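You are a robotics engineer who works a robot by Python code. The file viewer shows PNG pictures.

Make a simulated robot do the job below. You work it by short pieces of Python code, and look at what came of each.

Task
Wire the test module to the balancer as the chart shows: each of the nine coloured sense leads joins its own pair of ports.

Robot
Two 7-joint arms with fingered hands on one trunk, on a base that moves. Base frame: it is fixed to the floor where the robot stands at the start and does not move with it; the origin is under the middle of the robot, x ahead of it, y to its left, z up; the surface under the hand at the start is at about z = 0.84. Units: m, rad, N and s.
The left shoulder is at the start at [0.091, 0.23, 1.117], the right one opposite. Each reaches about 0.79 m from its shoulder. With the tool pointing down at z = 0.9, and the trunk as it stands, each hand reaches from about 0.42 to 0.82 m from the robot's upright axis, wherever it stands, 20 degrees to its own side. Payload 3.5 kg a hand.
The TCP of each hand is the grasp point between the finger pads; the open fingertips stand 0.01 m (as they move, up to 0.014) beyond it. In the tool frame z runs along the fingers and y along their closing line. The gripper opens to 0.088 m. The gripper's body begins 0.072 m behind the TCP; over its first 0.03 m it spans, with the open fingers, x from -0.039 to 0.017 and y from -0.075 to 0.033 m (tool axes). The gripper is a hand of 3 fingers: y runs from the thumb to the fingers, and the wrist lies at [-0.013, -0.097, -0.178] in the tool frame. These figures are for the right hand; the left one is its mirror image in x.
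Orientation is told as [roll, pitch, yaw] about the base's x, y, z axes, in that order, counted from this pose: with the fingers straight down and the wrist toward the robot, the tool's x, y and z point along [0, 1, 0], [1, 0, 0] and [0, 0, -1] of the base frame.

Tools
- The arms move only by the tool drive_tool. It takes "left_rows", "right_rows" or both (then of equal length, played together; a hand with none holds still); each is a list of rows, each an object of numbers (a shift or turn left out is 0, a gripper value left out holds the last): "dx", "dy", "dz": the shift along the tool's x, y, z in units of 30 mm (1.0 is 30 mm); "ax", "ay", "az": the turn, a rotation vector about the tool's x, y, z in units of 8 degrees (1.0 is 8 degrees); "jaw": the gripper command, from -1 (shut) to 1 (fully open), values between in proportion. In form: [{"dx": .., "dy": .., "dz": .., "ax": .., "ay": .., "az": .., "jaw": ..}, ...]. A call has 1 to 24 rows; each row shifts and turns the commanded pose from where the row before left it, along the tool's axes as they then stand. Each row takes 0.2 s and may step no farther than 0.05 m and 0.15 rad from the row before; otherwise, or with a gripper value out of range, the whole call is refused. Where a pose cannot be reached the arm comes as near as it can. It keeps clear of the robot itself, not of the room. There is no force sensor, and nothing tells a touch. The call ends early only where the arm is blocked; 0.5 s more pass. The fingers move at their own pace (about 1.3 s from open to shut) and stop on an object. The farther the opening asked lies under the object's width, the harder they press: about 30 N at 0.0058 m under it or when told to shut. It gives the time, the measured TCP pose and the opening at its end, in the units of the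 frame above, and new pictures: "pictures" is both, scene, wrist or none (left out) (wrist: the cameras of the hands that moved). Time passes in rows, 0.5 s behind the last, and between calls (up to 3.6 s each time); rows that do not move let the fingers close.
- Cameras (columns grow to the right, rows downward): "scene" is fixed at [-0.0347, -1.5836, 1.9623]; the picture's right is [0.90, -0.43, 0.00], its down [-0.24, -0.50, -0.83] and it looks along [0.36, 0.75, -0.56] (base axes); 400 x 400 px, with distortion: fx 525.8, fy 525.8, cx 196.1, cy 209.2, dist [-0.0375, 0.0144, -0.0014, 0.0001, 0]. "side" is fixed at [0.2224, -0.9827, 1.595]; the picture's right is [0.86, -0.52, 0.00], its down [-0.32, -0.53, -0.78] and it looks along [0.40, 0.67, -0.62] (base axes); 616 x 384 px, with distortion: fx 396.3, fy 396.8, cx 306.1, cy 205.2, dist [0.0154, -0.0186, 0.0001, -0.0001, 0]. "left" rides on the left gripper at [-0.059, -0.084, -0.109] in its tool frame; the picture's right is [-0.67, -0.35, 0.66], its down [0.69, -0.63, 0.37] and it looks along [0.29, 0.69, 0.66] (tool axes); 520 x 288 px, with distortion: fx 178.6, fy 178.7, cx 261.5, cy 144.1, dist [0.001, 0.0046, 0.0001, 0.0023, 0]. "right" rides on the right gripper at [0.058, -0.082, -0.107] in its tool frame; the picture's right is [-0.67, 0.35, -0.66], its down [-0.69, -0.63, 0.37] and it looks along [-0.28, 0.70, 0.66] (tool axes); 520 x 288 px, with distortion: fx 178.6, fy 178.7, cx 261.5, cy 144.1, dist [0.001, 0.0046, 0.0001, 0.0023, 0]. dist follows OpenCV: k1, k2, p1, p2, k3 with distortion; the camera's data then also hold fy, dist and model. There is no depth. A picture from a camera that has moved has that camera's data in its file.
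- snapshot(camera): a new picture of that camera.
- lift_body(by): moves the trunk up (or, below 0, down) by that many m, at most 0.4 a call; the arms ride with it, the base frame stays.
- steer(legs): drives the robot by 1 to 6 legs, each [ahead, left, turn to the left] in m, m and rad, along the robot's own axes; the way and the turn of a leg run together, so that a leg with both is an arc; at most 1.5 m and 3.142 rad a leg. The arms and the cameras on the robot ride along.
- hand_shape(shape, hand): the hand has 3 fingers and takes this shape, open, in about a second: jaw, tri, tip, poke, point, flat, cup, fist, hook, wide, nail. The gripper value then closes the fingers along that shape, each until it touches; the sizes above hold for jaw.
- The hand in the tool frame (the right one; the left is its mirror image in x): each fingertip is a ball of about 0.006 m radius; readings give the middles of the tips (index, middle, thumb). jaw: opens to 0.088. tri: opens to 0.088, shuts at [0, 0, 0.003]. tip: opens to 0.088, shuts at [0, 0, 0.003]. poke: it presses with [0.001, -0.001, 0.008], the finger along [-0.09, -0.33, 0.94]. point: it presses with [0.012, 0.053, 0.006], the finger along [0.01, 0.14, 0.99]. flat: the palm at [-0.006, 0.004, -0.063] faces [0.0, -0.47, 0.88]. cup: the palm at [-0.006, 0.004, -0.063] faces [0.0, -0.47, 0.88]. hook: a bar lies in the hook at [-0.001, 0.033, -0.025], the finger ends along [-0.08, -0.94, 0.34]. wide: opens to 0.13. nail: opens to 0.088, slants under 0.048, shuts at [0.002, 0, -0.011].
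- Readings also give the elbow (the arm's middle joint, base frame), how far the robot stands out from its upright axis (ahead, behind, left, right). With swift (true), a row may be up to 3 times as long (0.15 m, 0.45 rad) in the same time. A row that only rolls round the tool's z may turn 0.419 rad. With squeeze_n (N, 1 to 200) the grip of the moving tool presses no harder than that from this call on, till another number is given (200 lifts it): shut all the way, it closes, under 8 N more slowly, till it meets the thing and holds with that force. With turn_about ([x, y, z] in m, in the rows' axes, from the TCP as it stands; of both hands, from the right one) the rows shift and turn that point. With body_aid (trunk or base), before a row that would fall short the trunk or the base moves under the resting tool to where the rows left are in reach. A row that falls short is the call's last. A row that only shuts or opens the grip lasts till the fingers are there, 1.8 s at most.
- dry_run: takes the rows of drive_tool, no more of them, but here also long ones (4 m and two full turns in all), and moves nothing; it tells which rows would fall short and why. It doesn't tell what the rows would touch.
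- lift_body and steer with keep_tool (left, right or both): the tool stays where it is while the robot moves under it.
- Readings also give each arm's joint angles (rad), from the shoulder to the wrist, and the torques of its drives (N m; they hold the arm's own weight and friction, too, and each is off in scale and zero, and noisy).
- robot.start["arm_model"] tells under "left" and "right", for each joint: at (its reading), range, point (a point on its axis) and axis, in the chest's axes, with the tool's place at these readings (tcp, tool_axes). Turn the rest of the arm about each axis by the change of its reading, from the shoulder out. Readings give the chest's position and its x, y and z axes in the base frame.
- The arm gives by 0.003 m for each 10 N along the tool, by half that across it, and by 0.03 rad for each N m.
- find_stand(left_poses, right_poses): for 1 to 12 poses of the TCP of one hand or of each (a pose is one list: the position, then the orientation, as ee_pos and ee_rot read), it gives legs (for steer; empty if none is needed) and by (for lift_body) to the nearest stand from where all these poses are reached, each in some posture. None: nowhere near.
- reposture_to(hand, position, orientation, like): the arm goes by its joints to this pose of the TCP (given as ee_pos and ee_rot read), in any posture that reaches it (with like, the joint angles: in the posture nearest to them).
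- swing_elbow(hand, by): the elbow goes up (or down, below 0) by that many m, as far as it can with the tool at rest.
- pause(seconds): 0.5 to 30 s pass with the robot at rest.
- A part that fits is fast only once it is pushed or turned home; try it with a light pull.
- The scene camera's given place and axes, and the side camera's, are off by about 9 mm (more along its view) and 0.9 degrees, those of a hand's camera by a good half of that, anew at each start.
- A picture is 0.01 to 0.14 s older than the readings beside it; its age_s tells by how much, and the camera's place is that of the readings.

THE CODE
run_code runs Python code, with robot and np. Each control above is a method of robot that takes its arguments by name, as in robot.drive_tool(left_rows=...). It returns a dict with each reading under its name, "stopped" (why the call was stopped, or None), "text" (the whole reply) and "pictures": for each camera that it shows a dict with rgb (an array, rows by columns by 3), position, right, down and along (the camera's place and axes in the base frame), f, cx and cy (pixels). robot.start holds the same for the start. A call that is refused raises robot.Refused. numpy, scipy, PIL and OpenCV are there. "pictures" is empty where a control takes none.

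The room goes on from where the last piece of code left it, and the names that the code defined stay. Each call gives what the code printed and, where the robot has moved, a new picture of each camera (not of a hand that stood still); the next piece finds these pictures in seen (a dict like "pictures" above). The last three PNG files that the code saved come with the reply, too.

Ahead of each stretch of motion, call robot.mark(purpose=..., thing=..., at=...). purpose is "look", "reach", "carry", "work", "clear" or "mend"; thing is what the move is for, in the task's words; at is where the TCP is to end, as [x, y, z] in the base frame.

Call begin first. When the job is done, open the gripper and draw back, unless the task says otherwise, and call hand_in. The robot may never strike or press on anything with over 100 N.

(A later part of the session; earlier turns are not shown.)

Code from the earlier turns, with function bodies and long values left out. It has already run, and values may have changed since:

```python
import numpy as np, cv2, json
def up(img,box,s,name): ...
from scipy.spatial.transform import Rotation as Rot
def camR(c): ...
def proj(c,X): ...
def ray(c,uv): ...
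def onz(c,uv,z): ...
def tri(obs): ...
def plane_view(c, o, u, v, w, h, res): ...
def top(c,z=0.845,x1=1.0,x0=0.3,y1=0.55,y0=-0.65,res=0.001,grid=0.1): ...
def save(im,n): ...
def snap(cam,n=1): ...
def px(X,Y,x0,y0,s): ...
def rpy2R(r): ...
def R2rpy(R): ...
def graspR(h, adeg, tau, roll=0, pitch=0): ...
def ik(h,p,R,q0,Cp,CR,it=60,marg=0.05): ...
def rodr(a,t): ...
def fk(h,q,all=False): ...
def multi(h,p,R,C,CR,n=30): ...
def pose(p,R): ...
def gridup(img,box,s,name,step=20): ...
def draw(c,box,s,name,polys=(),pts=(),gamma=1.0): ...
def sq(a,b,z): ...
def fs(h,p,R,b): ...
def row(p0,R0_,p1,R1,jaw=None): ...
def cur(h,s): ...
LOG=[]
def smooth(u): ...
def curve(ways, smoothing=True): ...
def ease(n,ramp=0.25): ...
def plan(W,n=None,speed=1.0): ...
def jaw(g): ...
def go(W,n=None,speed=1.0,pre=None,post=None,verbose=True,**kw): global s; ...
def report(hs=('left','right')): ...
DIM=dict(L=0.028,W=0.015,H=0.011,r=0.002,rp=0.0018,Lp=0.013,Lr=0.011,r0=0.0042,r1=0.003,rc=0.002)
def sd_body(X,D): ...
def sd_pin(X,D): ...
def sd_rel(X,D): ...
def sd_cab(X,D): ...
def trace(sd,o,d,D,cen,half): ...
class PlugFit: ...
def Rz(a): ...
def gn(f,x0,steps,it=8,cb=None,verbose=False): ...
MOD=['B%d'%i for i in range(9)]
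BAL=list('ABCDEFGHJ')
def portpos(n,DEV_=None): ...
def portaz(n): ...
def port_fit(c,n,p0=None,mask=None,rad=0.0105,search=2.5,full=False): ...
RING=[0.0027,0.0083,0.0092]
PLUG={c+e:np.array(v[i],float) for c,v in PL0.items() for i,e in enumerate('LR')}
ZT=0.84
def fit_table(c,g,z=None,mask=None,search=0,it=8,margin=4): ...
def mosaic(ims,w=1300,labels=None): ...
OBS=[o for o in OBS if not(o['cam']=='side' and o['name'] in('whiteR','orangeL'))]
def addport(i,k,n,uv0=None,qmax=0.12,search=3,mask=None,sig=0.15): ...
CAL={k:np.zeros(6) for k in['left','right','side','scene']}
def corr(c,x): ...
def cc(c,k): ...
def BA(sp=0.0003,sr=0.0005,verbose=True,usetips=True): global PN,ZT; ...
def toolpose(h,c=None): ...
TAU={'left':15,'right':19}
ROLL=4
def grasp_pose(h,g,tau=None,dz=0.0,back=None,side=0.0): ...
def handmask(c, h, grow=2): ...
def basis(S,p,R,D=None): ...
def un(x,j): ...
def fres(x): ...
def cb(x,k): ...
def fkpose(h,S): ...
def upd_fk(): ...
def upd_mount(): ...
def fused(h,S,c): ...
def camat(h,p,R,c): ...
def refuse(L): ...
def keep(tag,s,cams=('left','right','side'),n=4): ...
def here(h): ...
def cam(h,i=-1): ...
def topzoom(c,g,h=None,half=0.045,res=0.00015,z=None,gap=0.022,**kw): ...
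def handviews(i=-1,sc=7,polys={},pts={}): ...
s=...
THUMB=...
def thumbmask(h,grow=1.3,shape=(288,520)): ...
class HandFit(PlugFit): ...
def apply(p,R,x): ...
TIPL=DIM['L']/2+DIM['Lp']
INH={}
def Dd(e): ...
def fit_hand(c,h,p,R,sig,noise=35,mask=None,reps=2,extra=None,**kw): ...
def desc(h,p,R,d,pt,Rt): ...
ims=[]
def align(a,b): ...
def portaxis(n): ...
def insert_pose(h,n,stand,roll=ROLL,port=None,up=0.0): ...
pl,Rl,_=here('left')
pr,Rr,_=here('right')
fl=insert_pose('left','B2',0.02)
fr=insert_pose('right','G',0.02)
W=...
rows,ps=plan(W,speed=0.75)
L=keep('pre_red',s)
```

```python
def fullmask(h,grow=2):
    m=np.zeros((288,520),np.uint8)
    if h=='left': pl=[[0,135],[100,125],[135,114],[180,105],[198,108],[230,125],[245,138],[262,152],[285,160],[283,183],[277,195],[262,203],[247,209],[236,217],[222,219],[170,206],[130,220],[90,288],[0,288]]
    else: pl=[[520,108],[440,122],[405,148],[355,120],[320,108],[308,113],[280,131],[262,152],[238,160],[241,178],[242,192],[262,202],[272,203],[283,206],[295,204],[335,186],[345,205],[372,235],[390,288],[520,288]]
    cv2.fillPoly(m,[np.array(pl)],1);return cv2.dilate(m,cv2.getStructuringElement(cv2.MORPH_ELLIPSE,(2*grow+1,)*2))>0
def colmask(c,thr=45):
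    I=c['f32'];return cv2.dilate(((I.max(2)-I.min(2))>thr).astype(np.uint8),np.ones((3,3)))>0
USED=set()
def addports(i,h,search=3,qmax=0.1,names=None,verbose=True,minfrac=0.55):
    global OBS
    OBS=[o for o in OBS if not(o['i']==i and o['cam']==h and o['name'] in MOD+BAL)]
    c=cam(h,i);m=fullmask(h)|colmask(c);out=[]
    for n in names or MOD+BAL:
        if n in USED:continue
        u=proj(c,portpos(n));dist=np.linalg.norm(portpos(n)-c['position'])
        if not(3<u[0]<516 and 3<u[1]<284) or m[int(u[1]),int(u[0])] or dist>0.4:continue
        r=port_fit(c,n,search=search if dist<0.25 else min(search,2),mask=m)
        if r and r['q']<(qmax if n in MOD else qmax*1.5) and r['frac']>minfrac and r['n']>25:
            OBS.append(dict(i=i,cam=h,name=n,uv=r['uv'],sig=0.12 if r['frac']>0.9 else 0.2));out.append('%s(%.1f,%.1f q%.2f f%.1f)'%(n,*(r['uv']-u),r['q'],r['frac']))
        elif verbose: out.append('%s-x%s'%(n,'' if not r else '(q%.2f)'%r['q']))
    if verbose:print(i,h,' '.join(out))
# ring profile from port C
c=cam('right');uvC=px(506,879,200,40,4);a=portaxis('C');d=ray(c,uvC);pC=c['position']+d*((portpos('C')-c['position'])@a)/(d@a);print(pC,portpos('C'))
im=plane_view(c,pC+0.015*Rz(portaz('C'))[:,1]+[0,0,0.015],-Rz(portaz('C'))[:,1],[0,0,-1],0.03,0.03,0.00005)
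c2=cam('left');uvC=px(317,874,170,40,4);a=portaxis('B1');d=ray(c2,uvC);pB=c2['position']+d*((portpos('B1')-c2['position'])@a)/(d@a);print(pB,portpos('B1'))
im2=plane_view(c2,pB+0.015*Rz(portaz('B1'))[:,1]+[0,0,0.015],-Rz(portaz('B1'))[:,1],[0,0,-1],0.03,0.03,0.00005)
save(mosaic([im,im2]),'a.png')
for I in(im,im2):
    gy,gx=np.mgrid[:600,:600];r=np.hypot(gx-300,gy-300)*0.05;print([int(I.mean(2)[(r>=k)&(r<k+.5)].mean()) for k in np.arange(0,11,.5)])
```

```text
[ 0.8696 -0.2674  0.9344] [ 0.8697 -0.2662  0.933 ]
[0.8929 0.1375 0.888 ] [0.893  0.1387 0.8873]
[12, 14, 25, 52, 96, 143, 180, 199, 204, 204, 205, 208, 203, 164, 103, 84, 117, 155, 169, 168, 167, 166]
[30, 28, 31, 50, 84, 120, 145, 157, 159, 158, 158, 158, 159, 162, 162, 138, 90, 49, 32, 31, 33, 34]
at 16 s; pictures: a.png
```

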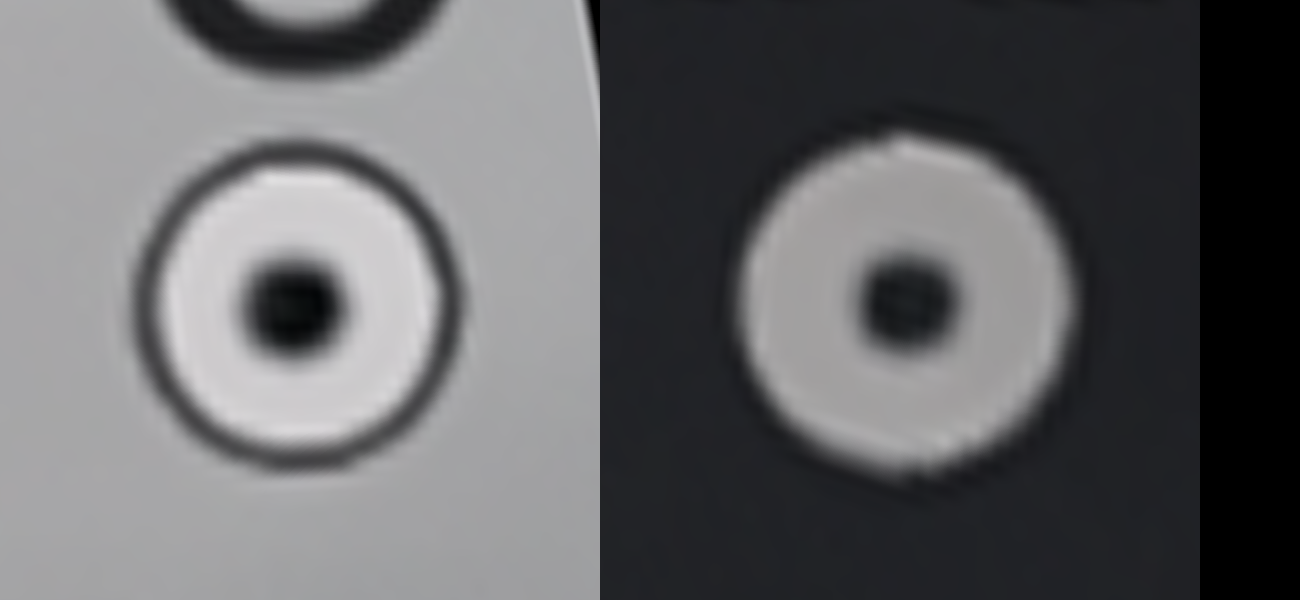

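```python
_pf=port_fit
def port_fit(c,n,*a,**k):
    global RING
    RING=[0.0025,0.0082,0.009] if n in MOD else [0.0025,0.007,0.0082]
    return _pf(c,n,*a,**k)
addports(6,'left');addports(6,'right',search=4)
for i in (2,3,4,5): addports(i,'left',search=2)
BA(sp=0.0005,sr=0.001)
def camb(h,i=-1):
    i=i%len(LOG);return corr(LOG[i]['pics'][h],CAL[h]+PN.get((i,h),0))
def toolb(h,i=-1):
    # tool pose that goes with the adjusted camera
    i=i%len(LOG);c0=cam(h,i);c1=camb(h,i);p,R=LOG[i]['tool'][h];D=camR(c1).T@camR(c0)
    return c1['position']+D@(p-c0['position']),D@R
ims=[]
for h in ['left','right']:
    c=cam(h);pt,Rt=LOG[-1]['tool'][h];p0=pt+Rt@INH[h][0];R0p=Rt@INH[h][1]
    p,R,d=fit_hand(c,h,p0,R0p,[0.002,0.0004,0.002,10,5,1.0]);desc(h,p,R,d,pt,Rt)
    ims.append(d['F'].show(p,R,sc=10,pad=12))
for h,o in [('left','right'),('right','left')]:
    c=camb(h);pt,Rt=toolb(o);p0=pt+Rt@INH[o][0];R0p=Rt@INH[o][1];F=PlugFit(c,p0,R0p);ims.append(F.show(p0,R0p,sc=18,pad=3))
save(mosaic(ims),'a.png')
```

```text
6 left B1(-1.1,-1.9 q0.01 f1.0) B2-x(q0.01) B8(-0.4,-0.4 q0.02 f1.0) A-x(q0.27)
6 right B4(0.1,-0.4 q0.04 f1.0) B5(0.2,-0.3 q0.02 f1.0) B6(0.2,-0.2 q0.02 f1.0) B7(0.2,-0.2 q0.01 f0.6) B(1.0,0.5 q0.03 f1.0) C(1.4,1.9 q0.03 f1.0) H(-0.9,1.2 q0.03 f1.0)
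2 left B5-x(q0.01) B6(0.0,-0.2 q0.01 f1.0) B7(0.1,-0.2 q0.01 f1.0) B8(0.1,-0.2 q0.01 f1.0) F(0.9,0.1 q0.03 f1.0)
3 left B6(-0.1,0.0 q0.01 f1.0) B7(-0.1,0.1 q0.01 f1.0) B8(-0.1,0.1 q0.01 f1.0)
4 left B6(0.0,-0.5 q0.01 f1.0) B7(0.1,-0.6 q0.01 f1.0) B8(0.1,-0.6 q0.01 f1.0)
5 left B6(-0.5,-0.2 q0.01 f1.0) B7(-0.4,-0.2 q0.01 f1.0) B8(-0.4,-0.3 q0.01 f1.0)
cost 42.15228960205188 n 342
left [ 4.  -0.6  6.7 -0.5  2.   1.2] +- [0.4 0.5 0.6 1.7 1.1 1.3]
right [  1.6   0.7 -14.9   1.6  -5.8  -4.5] +- [0.5 0.5 0.7 1.5 1.2 1.2]
side [-1.3 -4.2 -7.3 -0.9 -3.3 -3.7] +- [2.8 2.8 2.3 2.2 2.3 2.2]
mod [ 0.8867  0.033   0.8879 -3.0362  0.035 ] [0.0005 0.0004 0.0005 0.1281 0.0001]
bal [ 0.8692 -0.2669  0.8818 -6.0317  0.0421  0.0523] [0.0006 0.0005 0.0005 0.2998 0.0001 0.0002]
ZT 0.8424876359063436 0.0006642986775286015
0 left rms 0.20 [ 0.1 -0.2  0.3 -0.4 -0.1 -0.1] []
0 right rms 0.18 [ 0.4  0.2 -0.3 -0.2 -0.3 -0. ] [('whiteR', [-0.0, 1.0])]
1 left rms 0.06 [ 0.1  0.4  0.1  0.7 -0.1 -0.5] []
1 right rms 0.14 [ 0.2  0.1 -0.1  0.3 -0.3  0.2] []
2 left rms 0.02 [-0.1 -0.  -0.1 -0.1  0.1  0.3] []
2 right rms 0.05 [-0.3 -0.6 -0.3 -0.3  0.3 -0.2] []
0 side rms 0.12 [0. 0. 0. 0. 0. 0.] []
3 left rms 0.03 [ 0.  -0.4 -0.1 -0.3  0.2  0.1] []
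3 right rms 0.03 [ 0.2  0.3  0.2  0.2 -0.1  0. ] []
6 left rms 0.01 [ 0.2  0.  -0.  -0.  -0.   0.1] []
6 right rms 0.04 [-0.  -0.   0.4  0.1 -0.1 -0.1] []
4 left rms 0.02 [-0.3  0.2  0.1  0.3  0.2  0.3] []
5 left rms 0.02 [ 0.3 -0.2  0.1 -0.2 -0.3 -0.1] []
tips [[0.1, -0.1], [-0.1, 0.4], [-0.8, -0.0], [-0.7, 0.3], [-0.3, -0.7], [-1.0, -0.9], [1.0, 0.7], [-0.5, 0.5], [-0.4, 0.0], [0.4, -0.4]]
left x [-0.54  0.56  0.63 -2.79 -2.08 -0.2   0.07] tipsd [0.43 0.53 0.92] rms 5.5 in tool [ 1.7 -1.2  4.6] [ 0.974 -0.024  0.224] tip [28.4 -1.9 10.7]
right x [ 0.83  0.04  1.34  5.2   5.64  0.42 -0.32] tipsd [0.54 0.54 0.84] rms 4.5 in tool [-4.4 -1.1  4.5] [-0.907  0.062  0.417] tip [-29.3   0.6  16. ]
at 16 s; pictures: a.png
```

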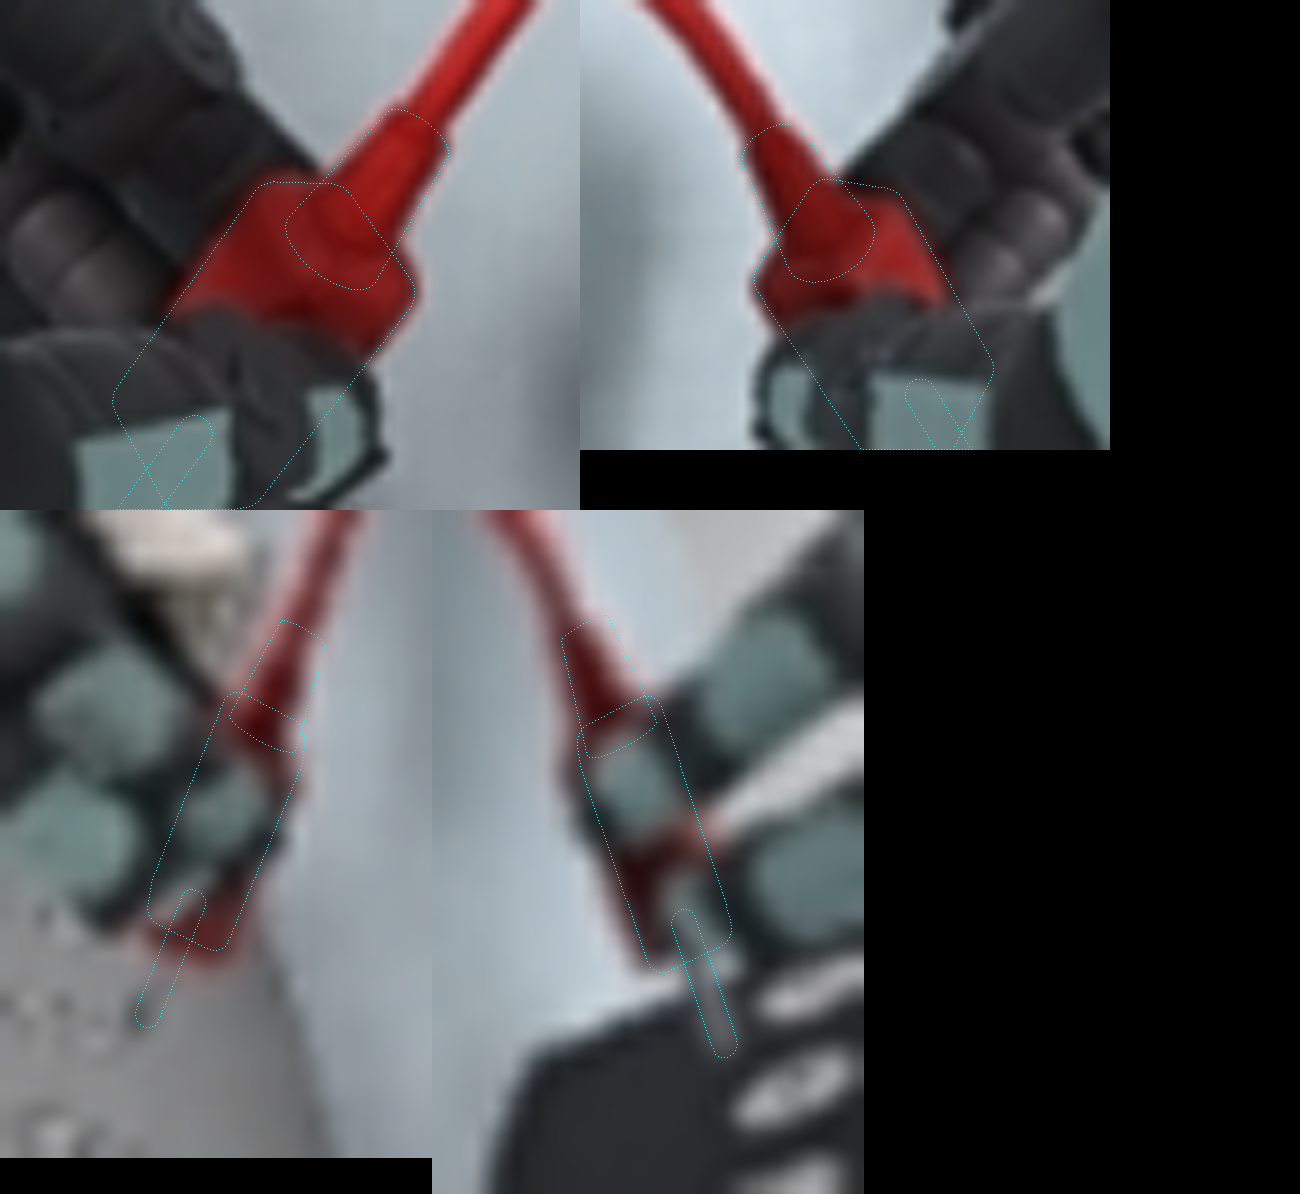

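```python
def sideview(c,p,R,res=0.0001,x0=-0.035,x1=0.04,hz=0.017,stretch=True,lines=True):
    # vertical plane through the plug's axis, pin to the right
    a=R[:,0];u=np.array([0,0,1.])-a*a[2];u/=np.linalg.norm(u)
    gx,gy=np.meshgrid(np.arange(x0,x1,res),np.arange(hz,-hz,-res));X=p+gx[...,None]*a+gy[...,None]*u
    uv=proj(c,X).astype(np.float32);I=cv2.remap(c['f32'],uv[...,0],uv[...,1],cv2.INTER_LANCZOS4)
    sel=(gx>DIM['L']/2+0.004)&(gx<TIPL-0.002);prof=np.array([I[j][sel[j]].mean() for j in range(len(I))])
    lo,hi=np.percentile(I[:,int((DIM['L']/2-x0)/res):],[1,99]) if stretch else (0,255)
    im=np.clip((I-lo+10)/(hi-lo+20)*255,0,255).astype(np.uint8)
    T=lambda x,z:(int((x-x0)/res),int((hz-z)/res))
    if lines:
        for x in np.arange(x0,x1,0.001): cv2.circle(im,T(x,0),0,(0,255,255),-1)
        cv2.rectangle(im,T(-DIM['L']/2,DIM['H']/2),T(DIM['L']/2,-DIM['H']/2),(0,255,255),1)
        for z in np.arange(-0.005,0.0051,0.001): cv2.line(im,T(TIPL,z),T(TIPL+0.0006,z),(255,0,255),1)
        pr=(prof-prof.min())/(np.ptp(prof)+1e-6);cv2.polylines(im,[np.c_[im.shape[1]-70+pr*60,np.arange(len(pr))].astype(np.int32)],False,(255,255,0),1)
    return im
for h in['left','right']: LOG[-1]['pics'][h]['f32']=snap(h,16)['f32']
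ims=[];EST={}
for o,h in [('left','right'),('right','left')]:
    pt,Rt=toolb(o);p0=pt+Rt@INH[o][0];R0p=Rt@INH[o][1]
    p,R,d=fit_hand(camb(o),o,p0,R0p,[0.002,0.0004,0.002,10,5,1.0]);desc(o,p,R,d,pt,Rt);EST[o]=(p,R)
    ims+=[sideview(camb(h),p0,R0p,res=0.00012),sideview(camb(h),p,R,res=0.00012)]
save(mosaic(ims),'a.png')
```

```text
left x [-0.53  0.56  0.63 -2.87 -2.16 -0.19  0.08] tipsd [0.43 0.53 0.91] rms 5.5 in tool [ 1.7 -1.2  4.6] [ 0.975 -0.024  0.222] tip [28.4 -1.9 10.7]
right x [ 0.69  0.02  1.43  4.86  5.44  0.43 -0.35] tipsd [0.54 0.54 0.85] rms 4.5 in tool [-4.3 -1.1  4.4] [-0.908  0.061  0.414] tip [-29.2   0.6  15.8]
at 16 s; pictures: a.png
```

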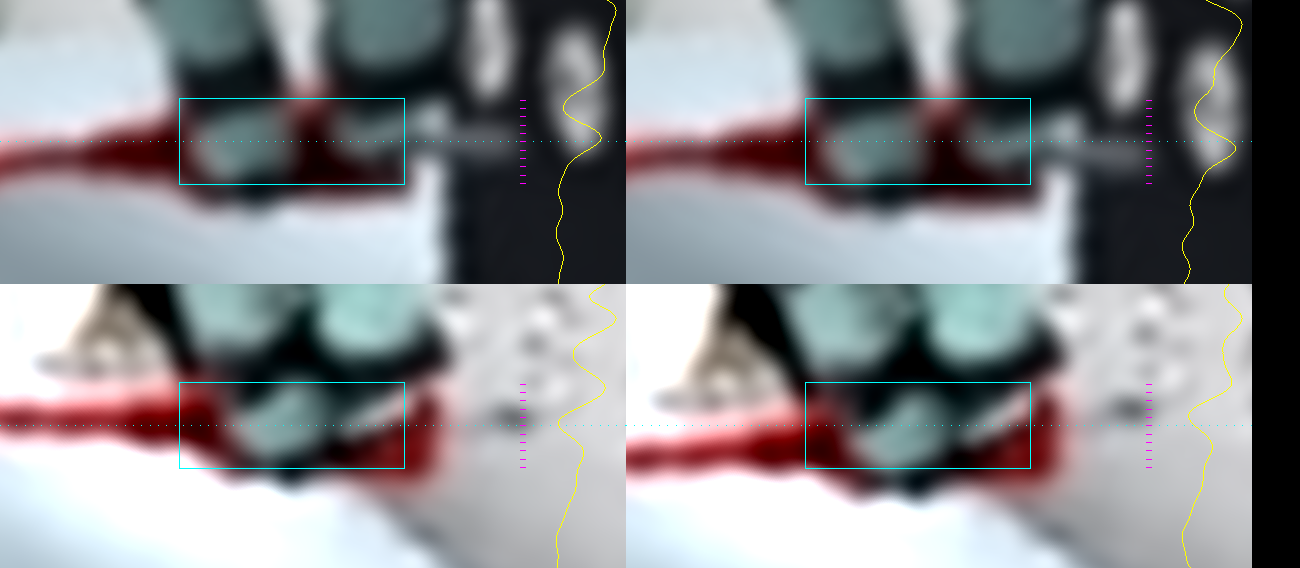

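```python
def fingermask(c,h,pt,Rt,tips,grow=0.5):
    m=np.zeros((288*4,520*4),np.uint8)
    for t in tips[:2]:
        t=np.array(t)
        for u in np.linspace(0,1,12):
            X=pt+Rt@(t+u*np.array([0,0.022,-0.04]));uv=proj(c,X);r=np.linalg.norm(proj(c,X+np.cross(X-c['position'],[0,0,1])/np.linalg.norm(np.cross(X-c['position'],[0,0,1]))*(0.0062+0.002*u))-uv)
            cv2.circle(m,tuple(np.round((uv+.5)*4-.5).astype(int).tolist()),int((r+grow)*4),1,-1)
    return cv2.resize(m.astype(np.float32),(520,288),interpolation=cv2.INTER_AREA)>0.5
OTH={'left':'right','right':'left'}
def fit_both(h,p,R,sig,i=-1,noise=35,noise2=14,reps=2,cross=True,mask=None):
    c=camb(h,i);c2=camb(OTH[h],i);pt,Rt=toolb(h,i);m2=fingermask(c2,h,pt,Rt,LOG[i]['s'][h+'_fingertips'])|fullmask(OTH[h],1)
    x=np.zeros(9);sig=np.r_[np.array(sig,float),0.001,0.001,0.001]
    for rep in range(reps):
        P_=apply(p,R,x[:6])
        F=HandFit(c,*P_,mask=thumbmask(h) if mask is None else mask,ring=2.5 if rep==0 else 1.8,margin=4 if rep==0 else 3)
        F2=HandFit(c2,*P_,mask=m2,ring=1.5 if rep==0 else 1.2,margin=2,usepin=True) if cross else None
        def f(x):
            P_=apply(p,R,x[:6]);r=[F.res(*P_,Dd(x[6]))/noise,x/sig]
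            if cross: r.append(F2.res(P_[0]+P_[1][:,0]*x[8],P_[1],Dd(x[7]))/noise2)
            return np.concatenate(r)
        def cb(x,k):
            P_=apply(p,R,x[:6]);F.reweight(*P_,Dd(x[6]),k=25)
            if cross:F2.reweight(P_[0]+P_[1][:,0]*x[8],P_[1],Dd(x[7]),k=25)
        x,A,r=gn(f,x,[1e-4]*3+[0.5,0.3,0.3,5e-5,5e-5,1e-4],it=7,cb=cb)
    C=np.linalg.inv(A)[:6,:6];Jt=np.zeros((3,6));Jt[:,:3]=np.eye(3);l=TIPL*np.pi/180;Jt[1,5]=l;Jt[2,4]=-l
    return (*apply(p,R,x[:6]),dict(x=x,sd=np.sqrt(np.diag(C)),tipsd=np.sqrt(np.diag(Jt@C@Jt.T)),F=F,F2=F2,rms=F.res(*apply(p,R,x[:6]),Dd(x[6])).std(),C=C))
ims=[]
for h in['left','right']:
    pt,Rt=toolb(h);p0=pt+Rt@INH[h][0];R0p=Rt@INH[h][1]
    p,R,d=fit_both(h,p0,R0p,[0.002,0.001,0.002,10,3,5]);desc(h,p,R,d,pt,Rt);print(d['x'][6:]*1000);EST[h]=(p,R)
    ims+=[d['F'].show(p,R,sc=10,pad=14),sideview(camb(OTH[h]),p,R,res=0.00012)]
save(mosaic(ims),'a.png')
```

```text
left x [ 0.65 -0.28 -1.02  9.45 -1.24  1.65  0.21] tipsd [0.24 0.55 0.31] rms 5.7 in tool [ 2.4 -0.2  6.4] [ 0.97  -0.052  0.238] tip [29.  -1.7 12.9]
[ 0.2126 -0.3875 -2.0075]
right x [ 2.28  1.57 -0.26 -4.27  3.45 -0.24 -0.3 ] tipsd [0.33 0.57 0.38] rms 4.8 in tool [-5.3  0.6  6.4] [-0.922  0.041  0.384] tip [-30.5   1.7  16.9]
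[-0.2958 -0.1922  0.0564]
at 16 s; pictures: a.png
```

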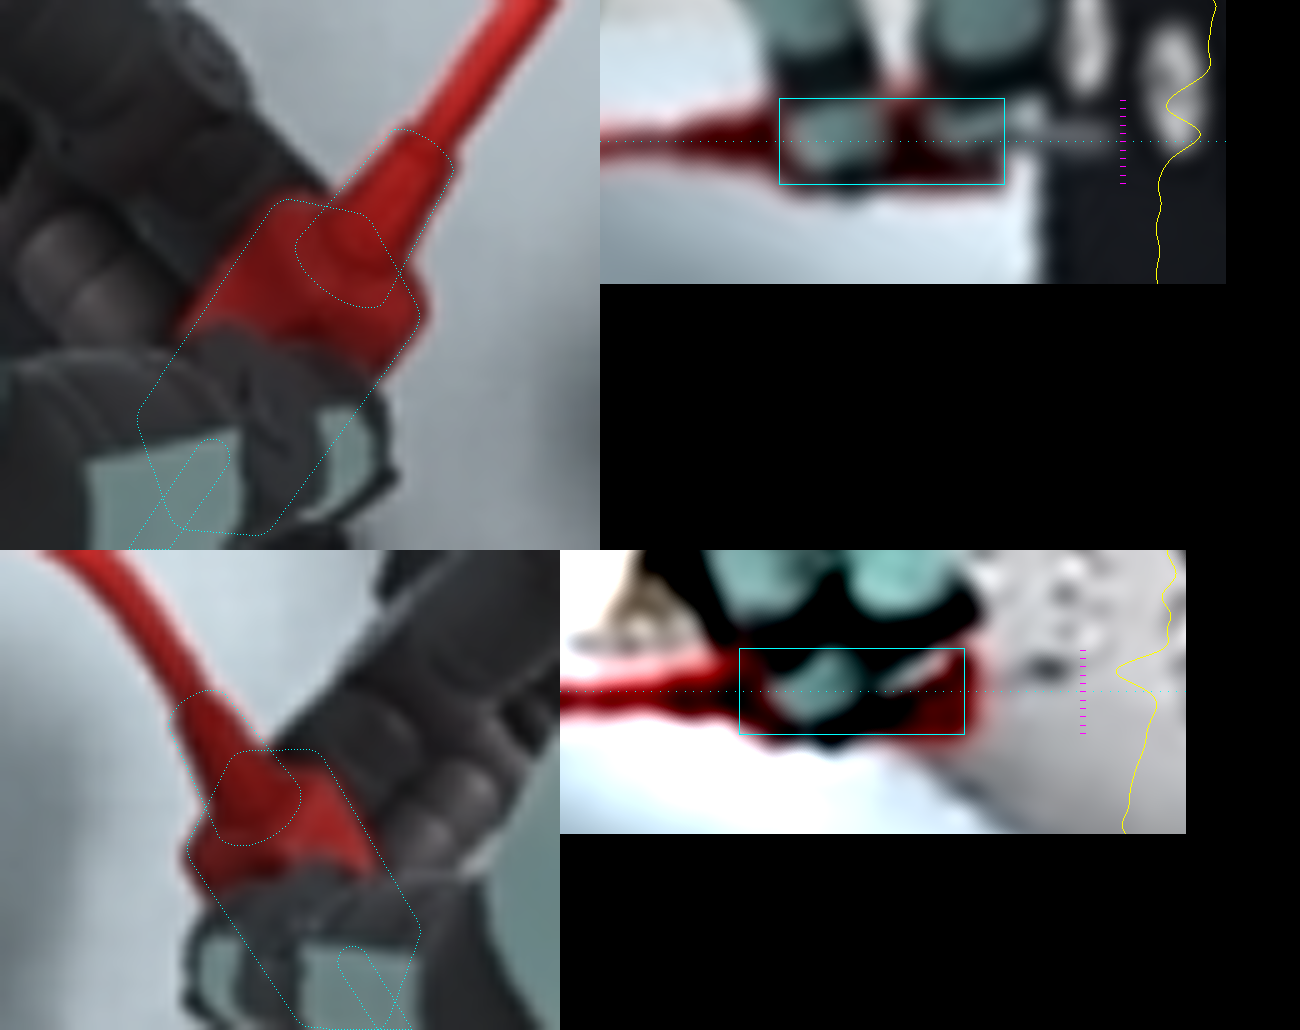

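```python
def zoom(c,box,sc,lo=None,hi=None,gamma=1.0,pts=(),polys=(),interp=cv2.INTER_LANCZOS4):
    x0,y0,x1,y1=[int(v) for v in box];x0=max(x0,0);y0=max(y0,0);I=cv2.resize(c['f32'][y0:y1,x0:x1],None,fx=sc,fy=sc,interpolation=interp)
    lo=0 if lo is None else lo;hi=255 if hi is None else hi
    im=np.ascontiguousarray((np.clip((I-lo)/(hi-lo),0,1)**gamma*255).astype(np.uint8));T=lambda X:(proj(c,np.array(X))-[x0,y0]+.5)*sc-.5
    for pl,col in polys: cv2.polylines(im,[np.round(T(pl)*16).astype(np.int32)],False,col,1,cv2.LINE_AA,4)
    for p,col in pts:
        u=np.round(T(p)).astype(int);cv2.drawMarker(im,(int(u[0]),int(u[1])),col,cv2.MARKER_CROSS,7,1)
    return im
def axpts(p,R,col=(0,255,255)): return [(p+R[:,0]*x,col) for x in(-DIM['L']/2-DIM['Lr'],-DIM['L']/2,DIM['L']/2,TIPL)]
pt,Rt=toolb('right');p0=pt+Rt@INH['right'][0];R0p=Rt@INH['right'][1]
a=zoom(camb('left'),(198,55,234,103),18,60,190,pts=[(portpos(n),(255,0,255)) for n in BAL]+axpts(p0,R0p))
b=zoom(camb('right'),(230,150,278,210),13,0,160,0.8,pts=axpts(p0,R0p))
save(mosaic([a,b]),'a.png')
pt5,Rt5=toolb('right',5)
save(mosaic([zoom(camb('right',5),(230,150,278,210),13,0,160,0.8,pts=axpts(pt5+Rt5@INH['right'][0],Rt5@INH['right'][1])),b]),'b.png')
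```

```text
at 16 s; pictures: a.png, b.png
```

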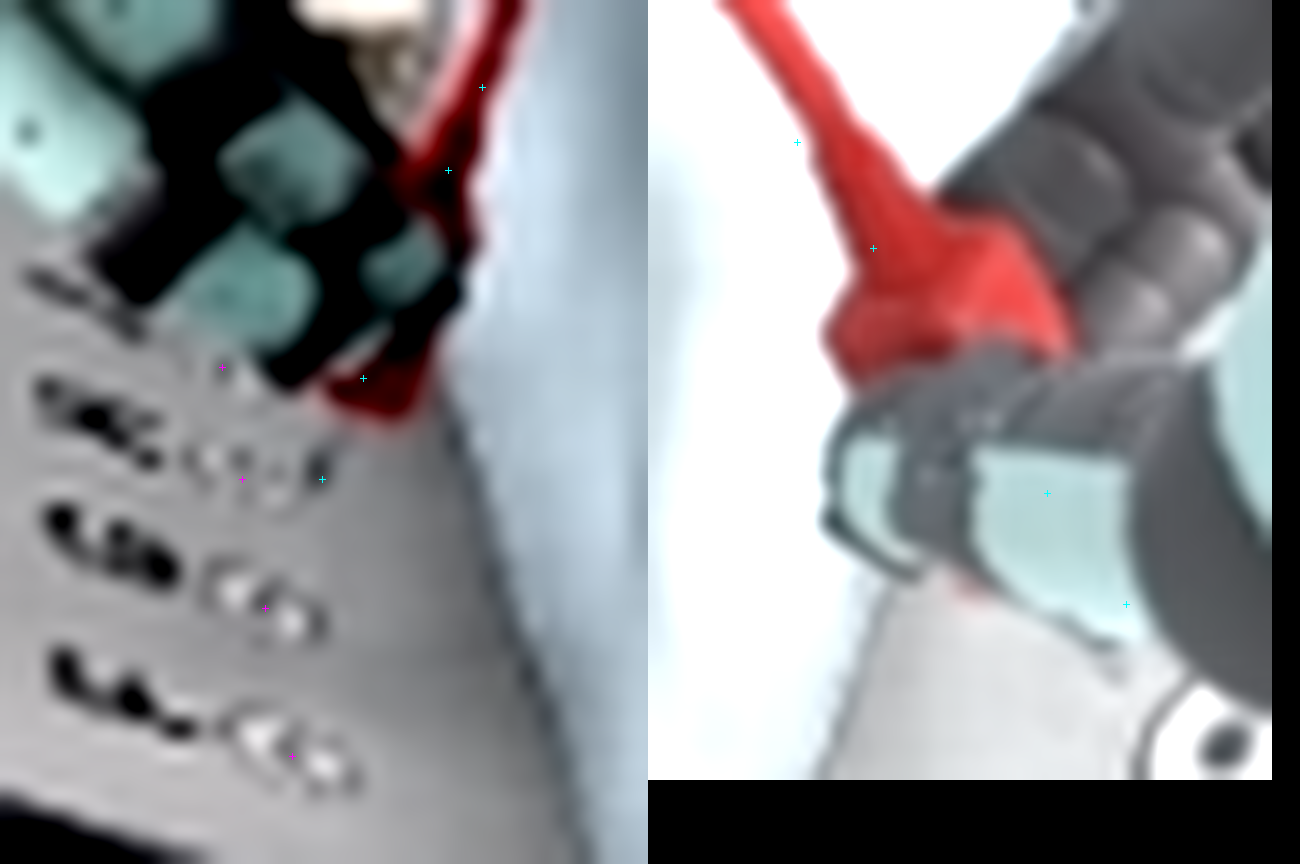

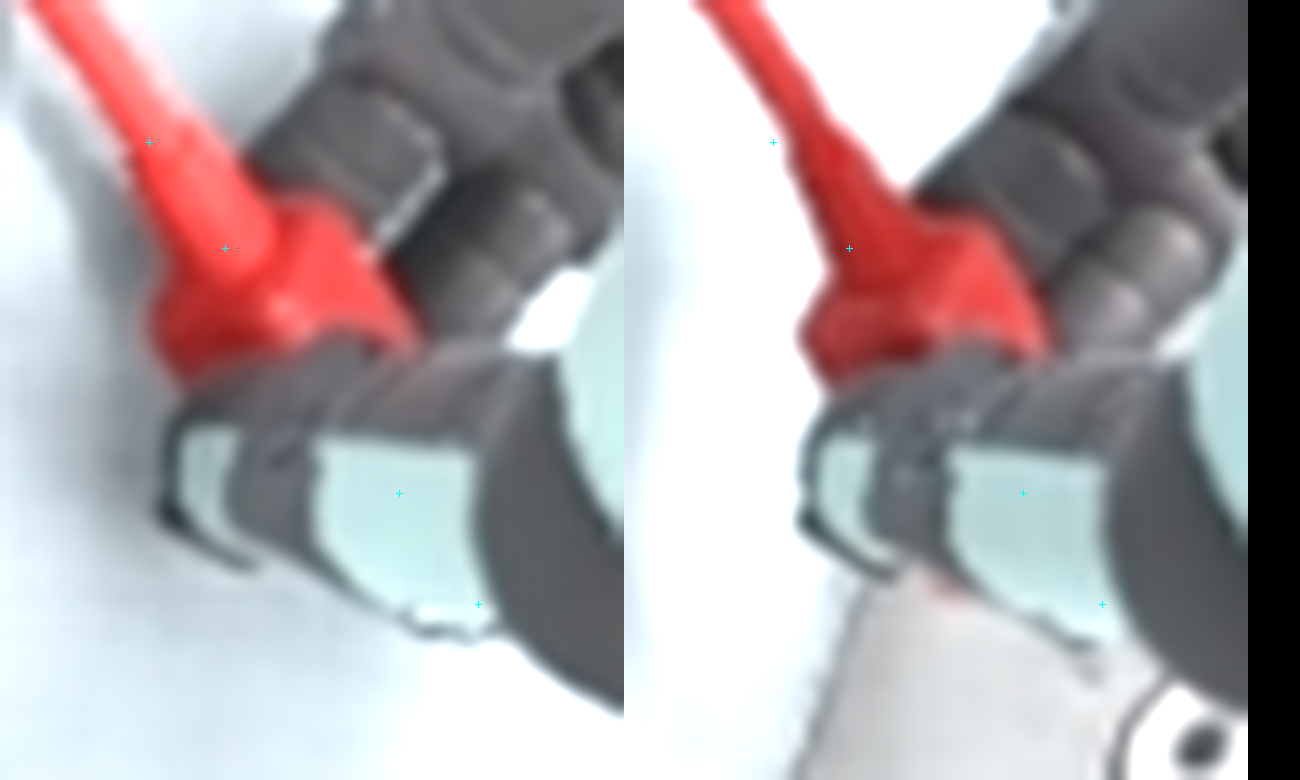

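```python
pt,Rt=toolb('right')
T,e=tri([(camb('right'),px(1116-648,670,230,150,13)),(camb('left'),px(319,470,198,55,18))]);print('tip',Rt.T@(T-pt)*1000,e)
B,e=tri([(camb('right'),px(833-648,140,230,150,13)),(camb('left'),px(478,88,198,55,18))]);print('tail',Rt.T@(B-pt)*1000,e,np.linalg.norm(T-B))
ax=(T-B)/np.linalg.norm(T-B);print(Rt.T@ax)
R1=align(R0p[:,0],ax)@R0p;p1=T-ax*(TIPL-0.0015)
ims=[]
ex=lambda p,R:(proj(camb('right'),p+R[:,0]*(TIPL-0.0015))-px(1116-648,670,230,150,13))/0.4
p,R,d=fit_hand(camb('right'),'right',p1,R1,[0.002,0.001,0.0005,15,1,3],extra=ex);desc('right',p,R,d,pt,Rt)
for P_ in[(p1,R1),(p,R)]:
    ims+=[d['F'].show(*P_,sc=10,pad=20),sideview(camb('left'),*P_,res=0.00012)]
save(mosaic(ims),'a.png')
```

```text
tip [-30.2229  -4.863   14.6971] [array([-0.2, -0.1]), array([-0.1,  0. ])]
tail [18.3745 -0.9376 -3.1354] [array([-0.8, -0.4]), array([-0.3,  0.1])] 0.05191445799857643
[-0.9361 -0.0756  0.3435]
right x [-0.09  0.9   0.29  3.43 -0.11 -1.59  0.05] tipsd [0.45 0.49 0.49] rms 4.4 in tool [-6.1 -2.   5.5] [-0.933 -0.103  0.344] tip [-31.7  -4.8  14.9]
at 16 s; pictures: none, as the robot has not moved
```

View /workdir/runs/start0/a.png

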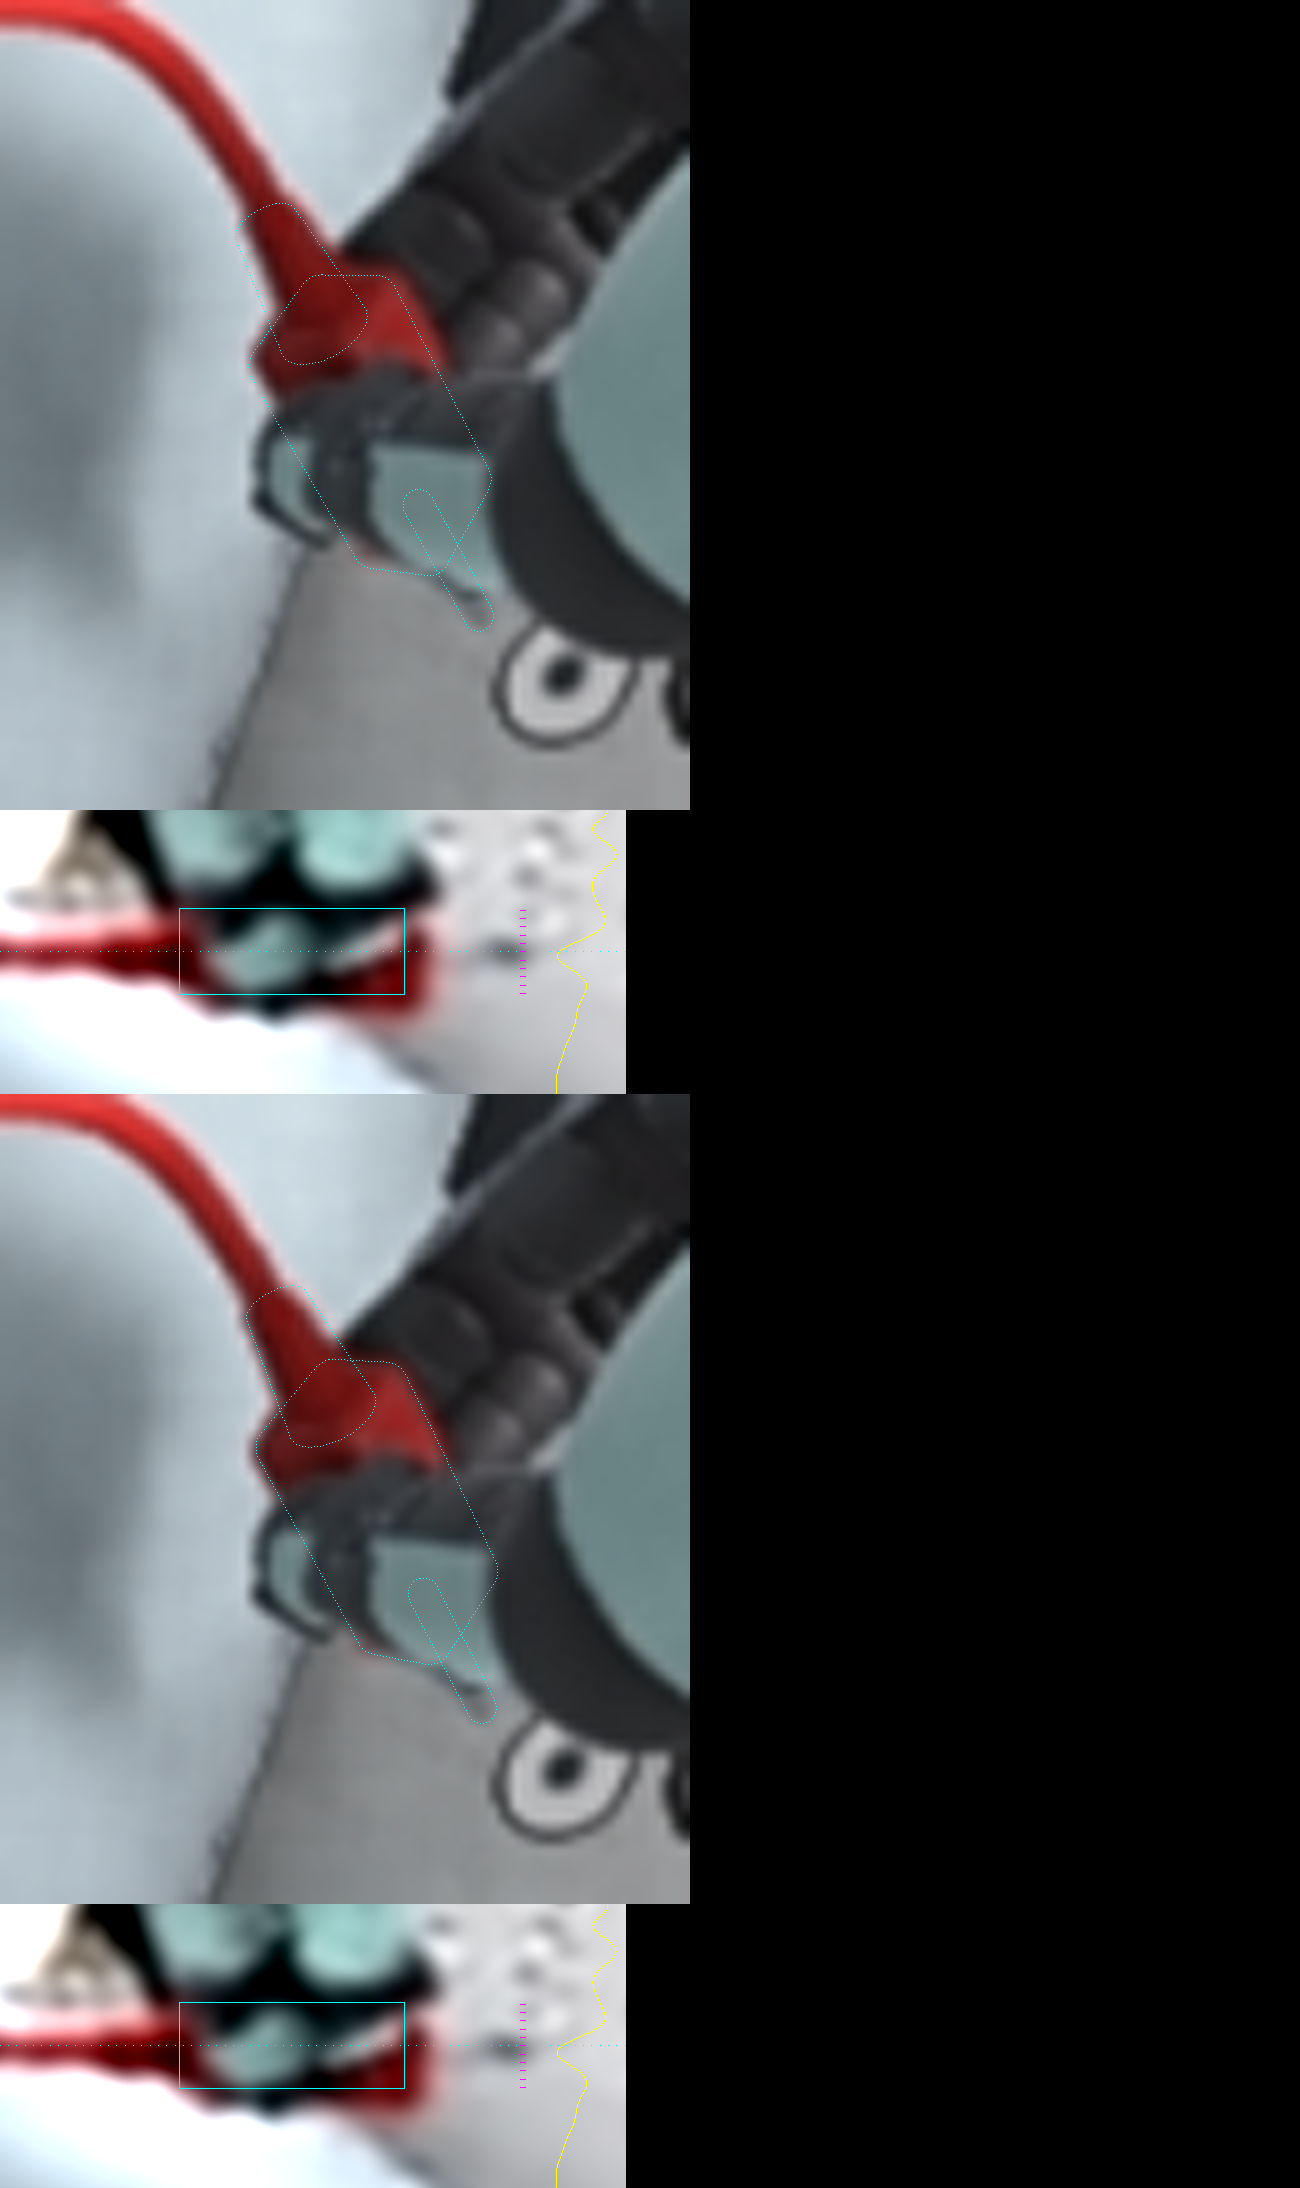

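```python
EST['right']=(p,R);ims=[]
for h in['left','right']:
    pt,Rt=toolb(h);p0=pt+Rt@INH[h][0];R0p=Rt@INH[h][1]
    p,R,d=fit_hand(camb(h),h,p0,R0p,[0.002,0.002,0.0003,10,0.5,8],reps=3);desc(h,p,R,d,pt,Rt)
    if h=='left':EST[h]=(p,R)
    ims+=[d['F'].show(p,R,sc=8,pad=18),sideview(camb(OTH[h]),p,R,res=0.00012)]
save(mosaic(ims),'a.png')
pt5,Rt5=toolb('left',5);pp=axpts(*EST['left'])
save(mosaic([zoom(camb('left',5),(232,150,290,225),11,0,160,0.8,pts=axpts(pt5+Rt5@INH['left'][0],Rt5@INH['left'][1])),zoom(camb('left'),(232,150,290,225),11,0,160,0.8,pts=pp)]),'b.png')
```

```text
left x [-0.64  0.62  0.25 -3.26 -0.   -0.04  0.08] tipsd [0.32 0.52 0.36] rms 5.5 in tool [ 1.5 -1.2  4.9] [ 0.966 -0.022  0.259] tip [27.9 -1.8 12. ]
right x [ 2.84  1.33  0.08  4.46  0.2  -2.82 -0.3 ] tipsd [0.38 0.66 0.37] rms 4.6 in tool [-5.9  0.4  6.3] [-0.942 -0.006  0.337] tip [-31.7   0.2  15.5]
at 16 s; pictures: a.png, b.png
```

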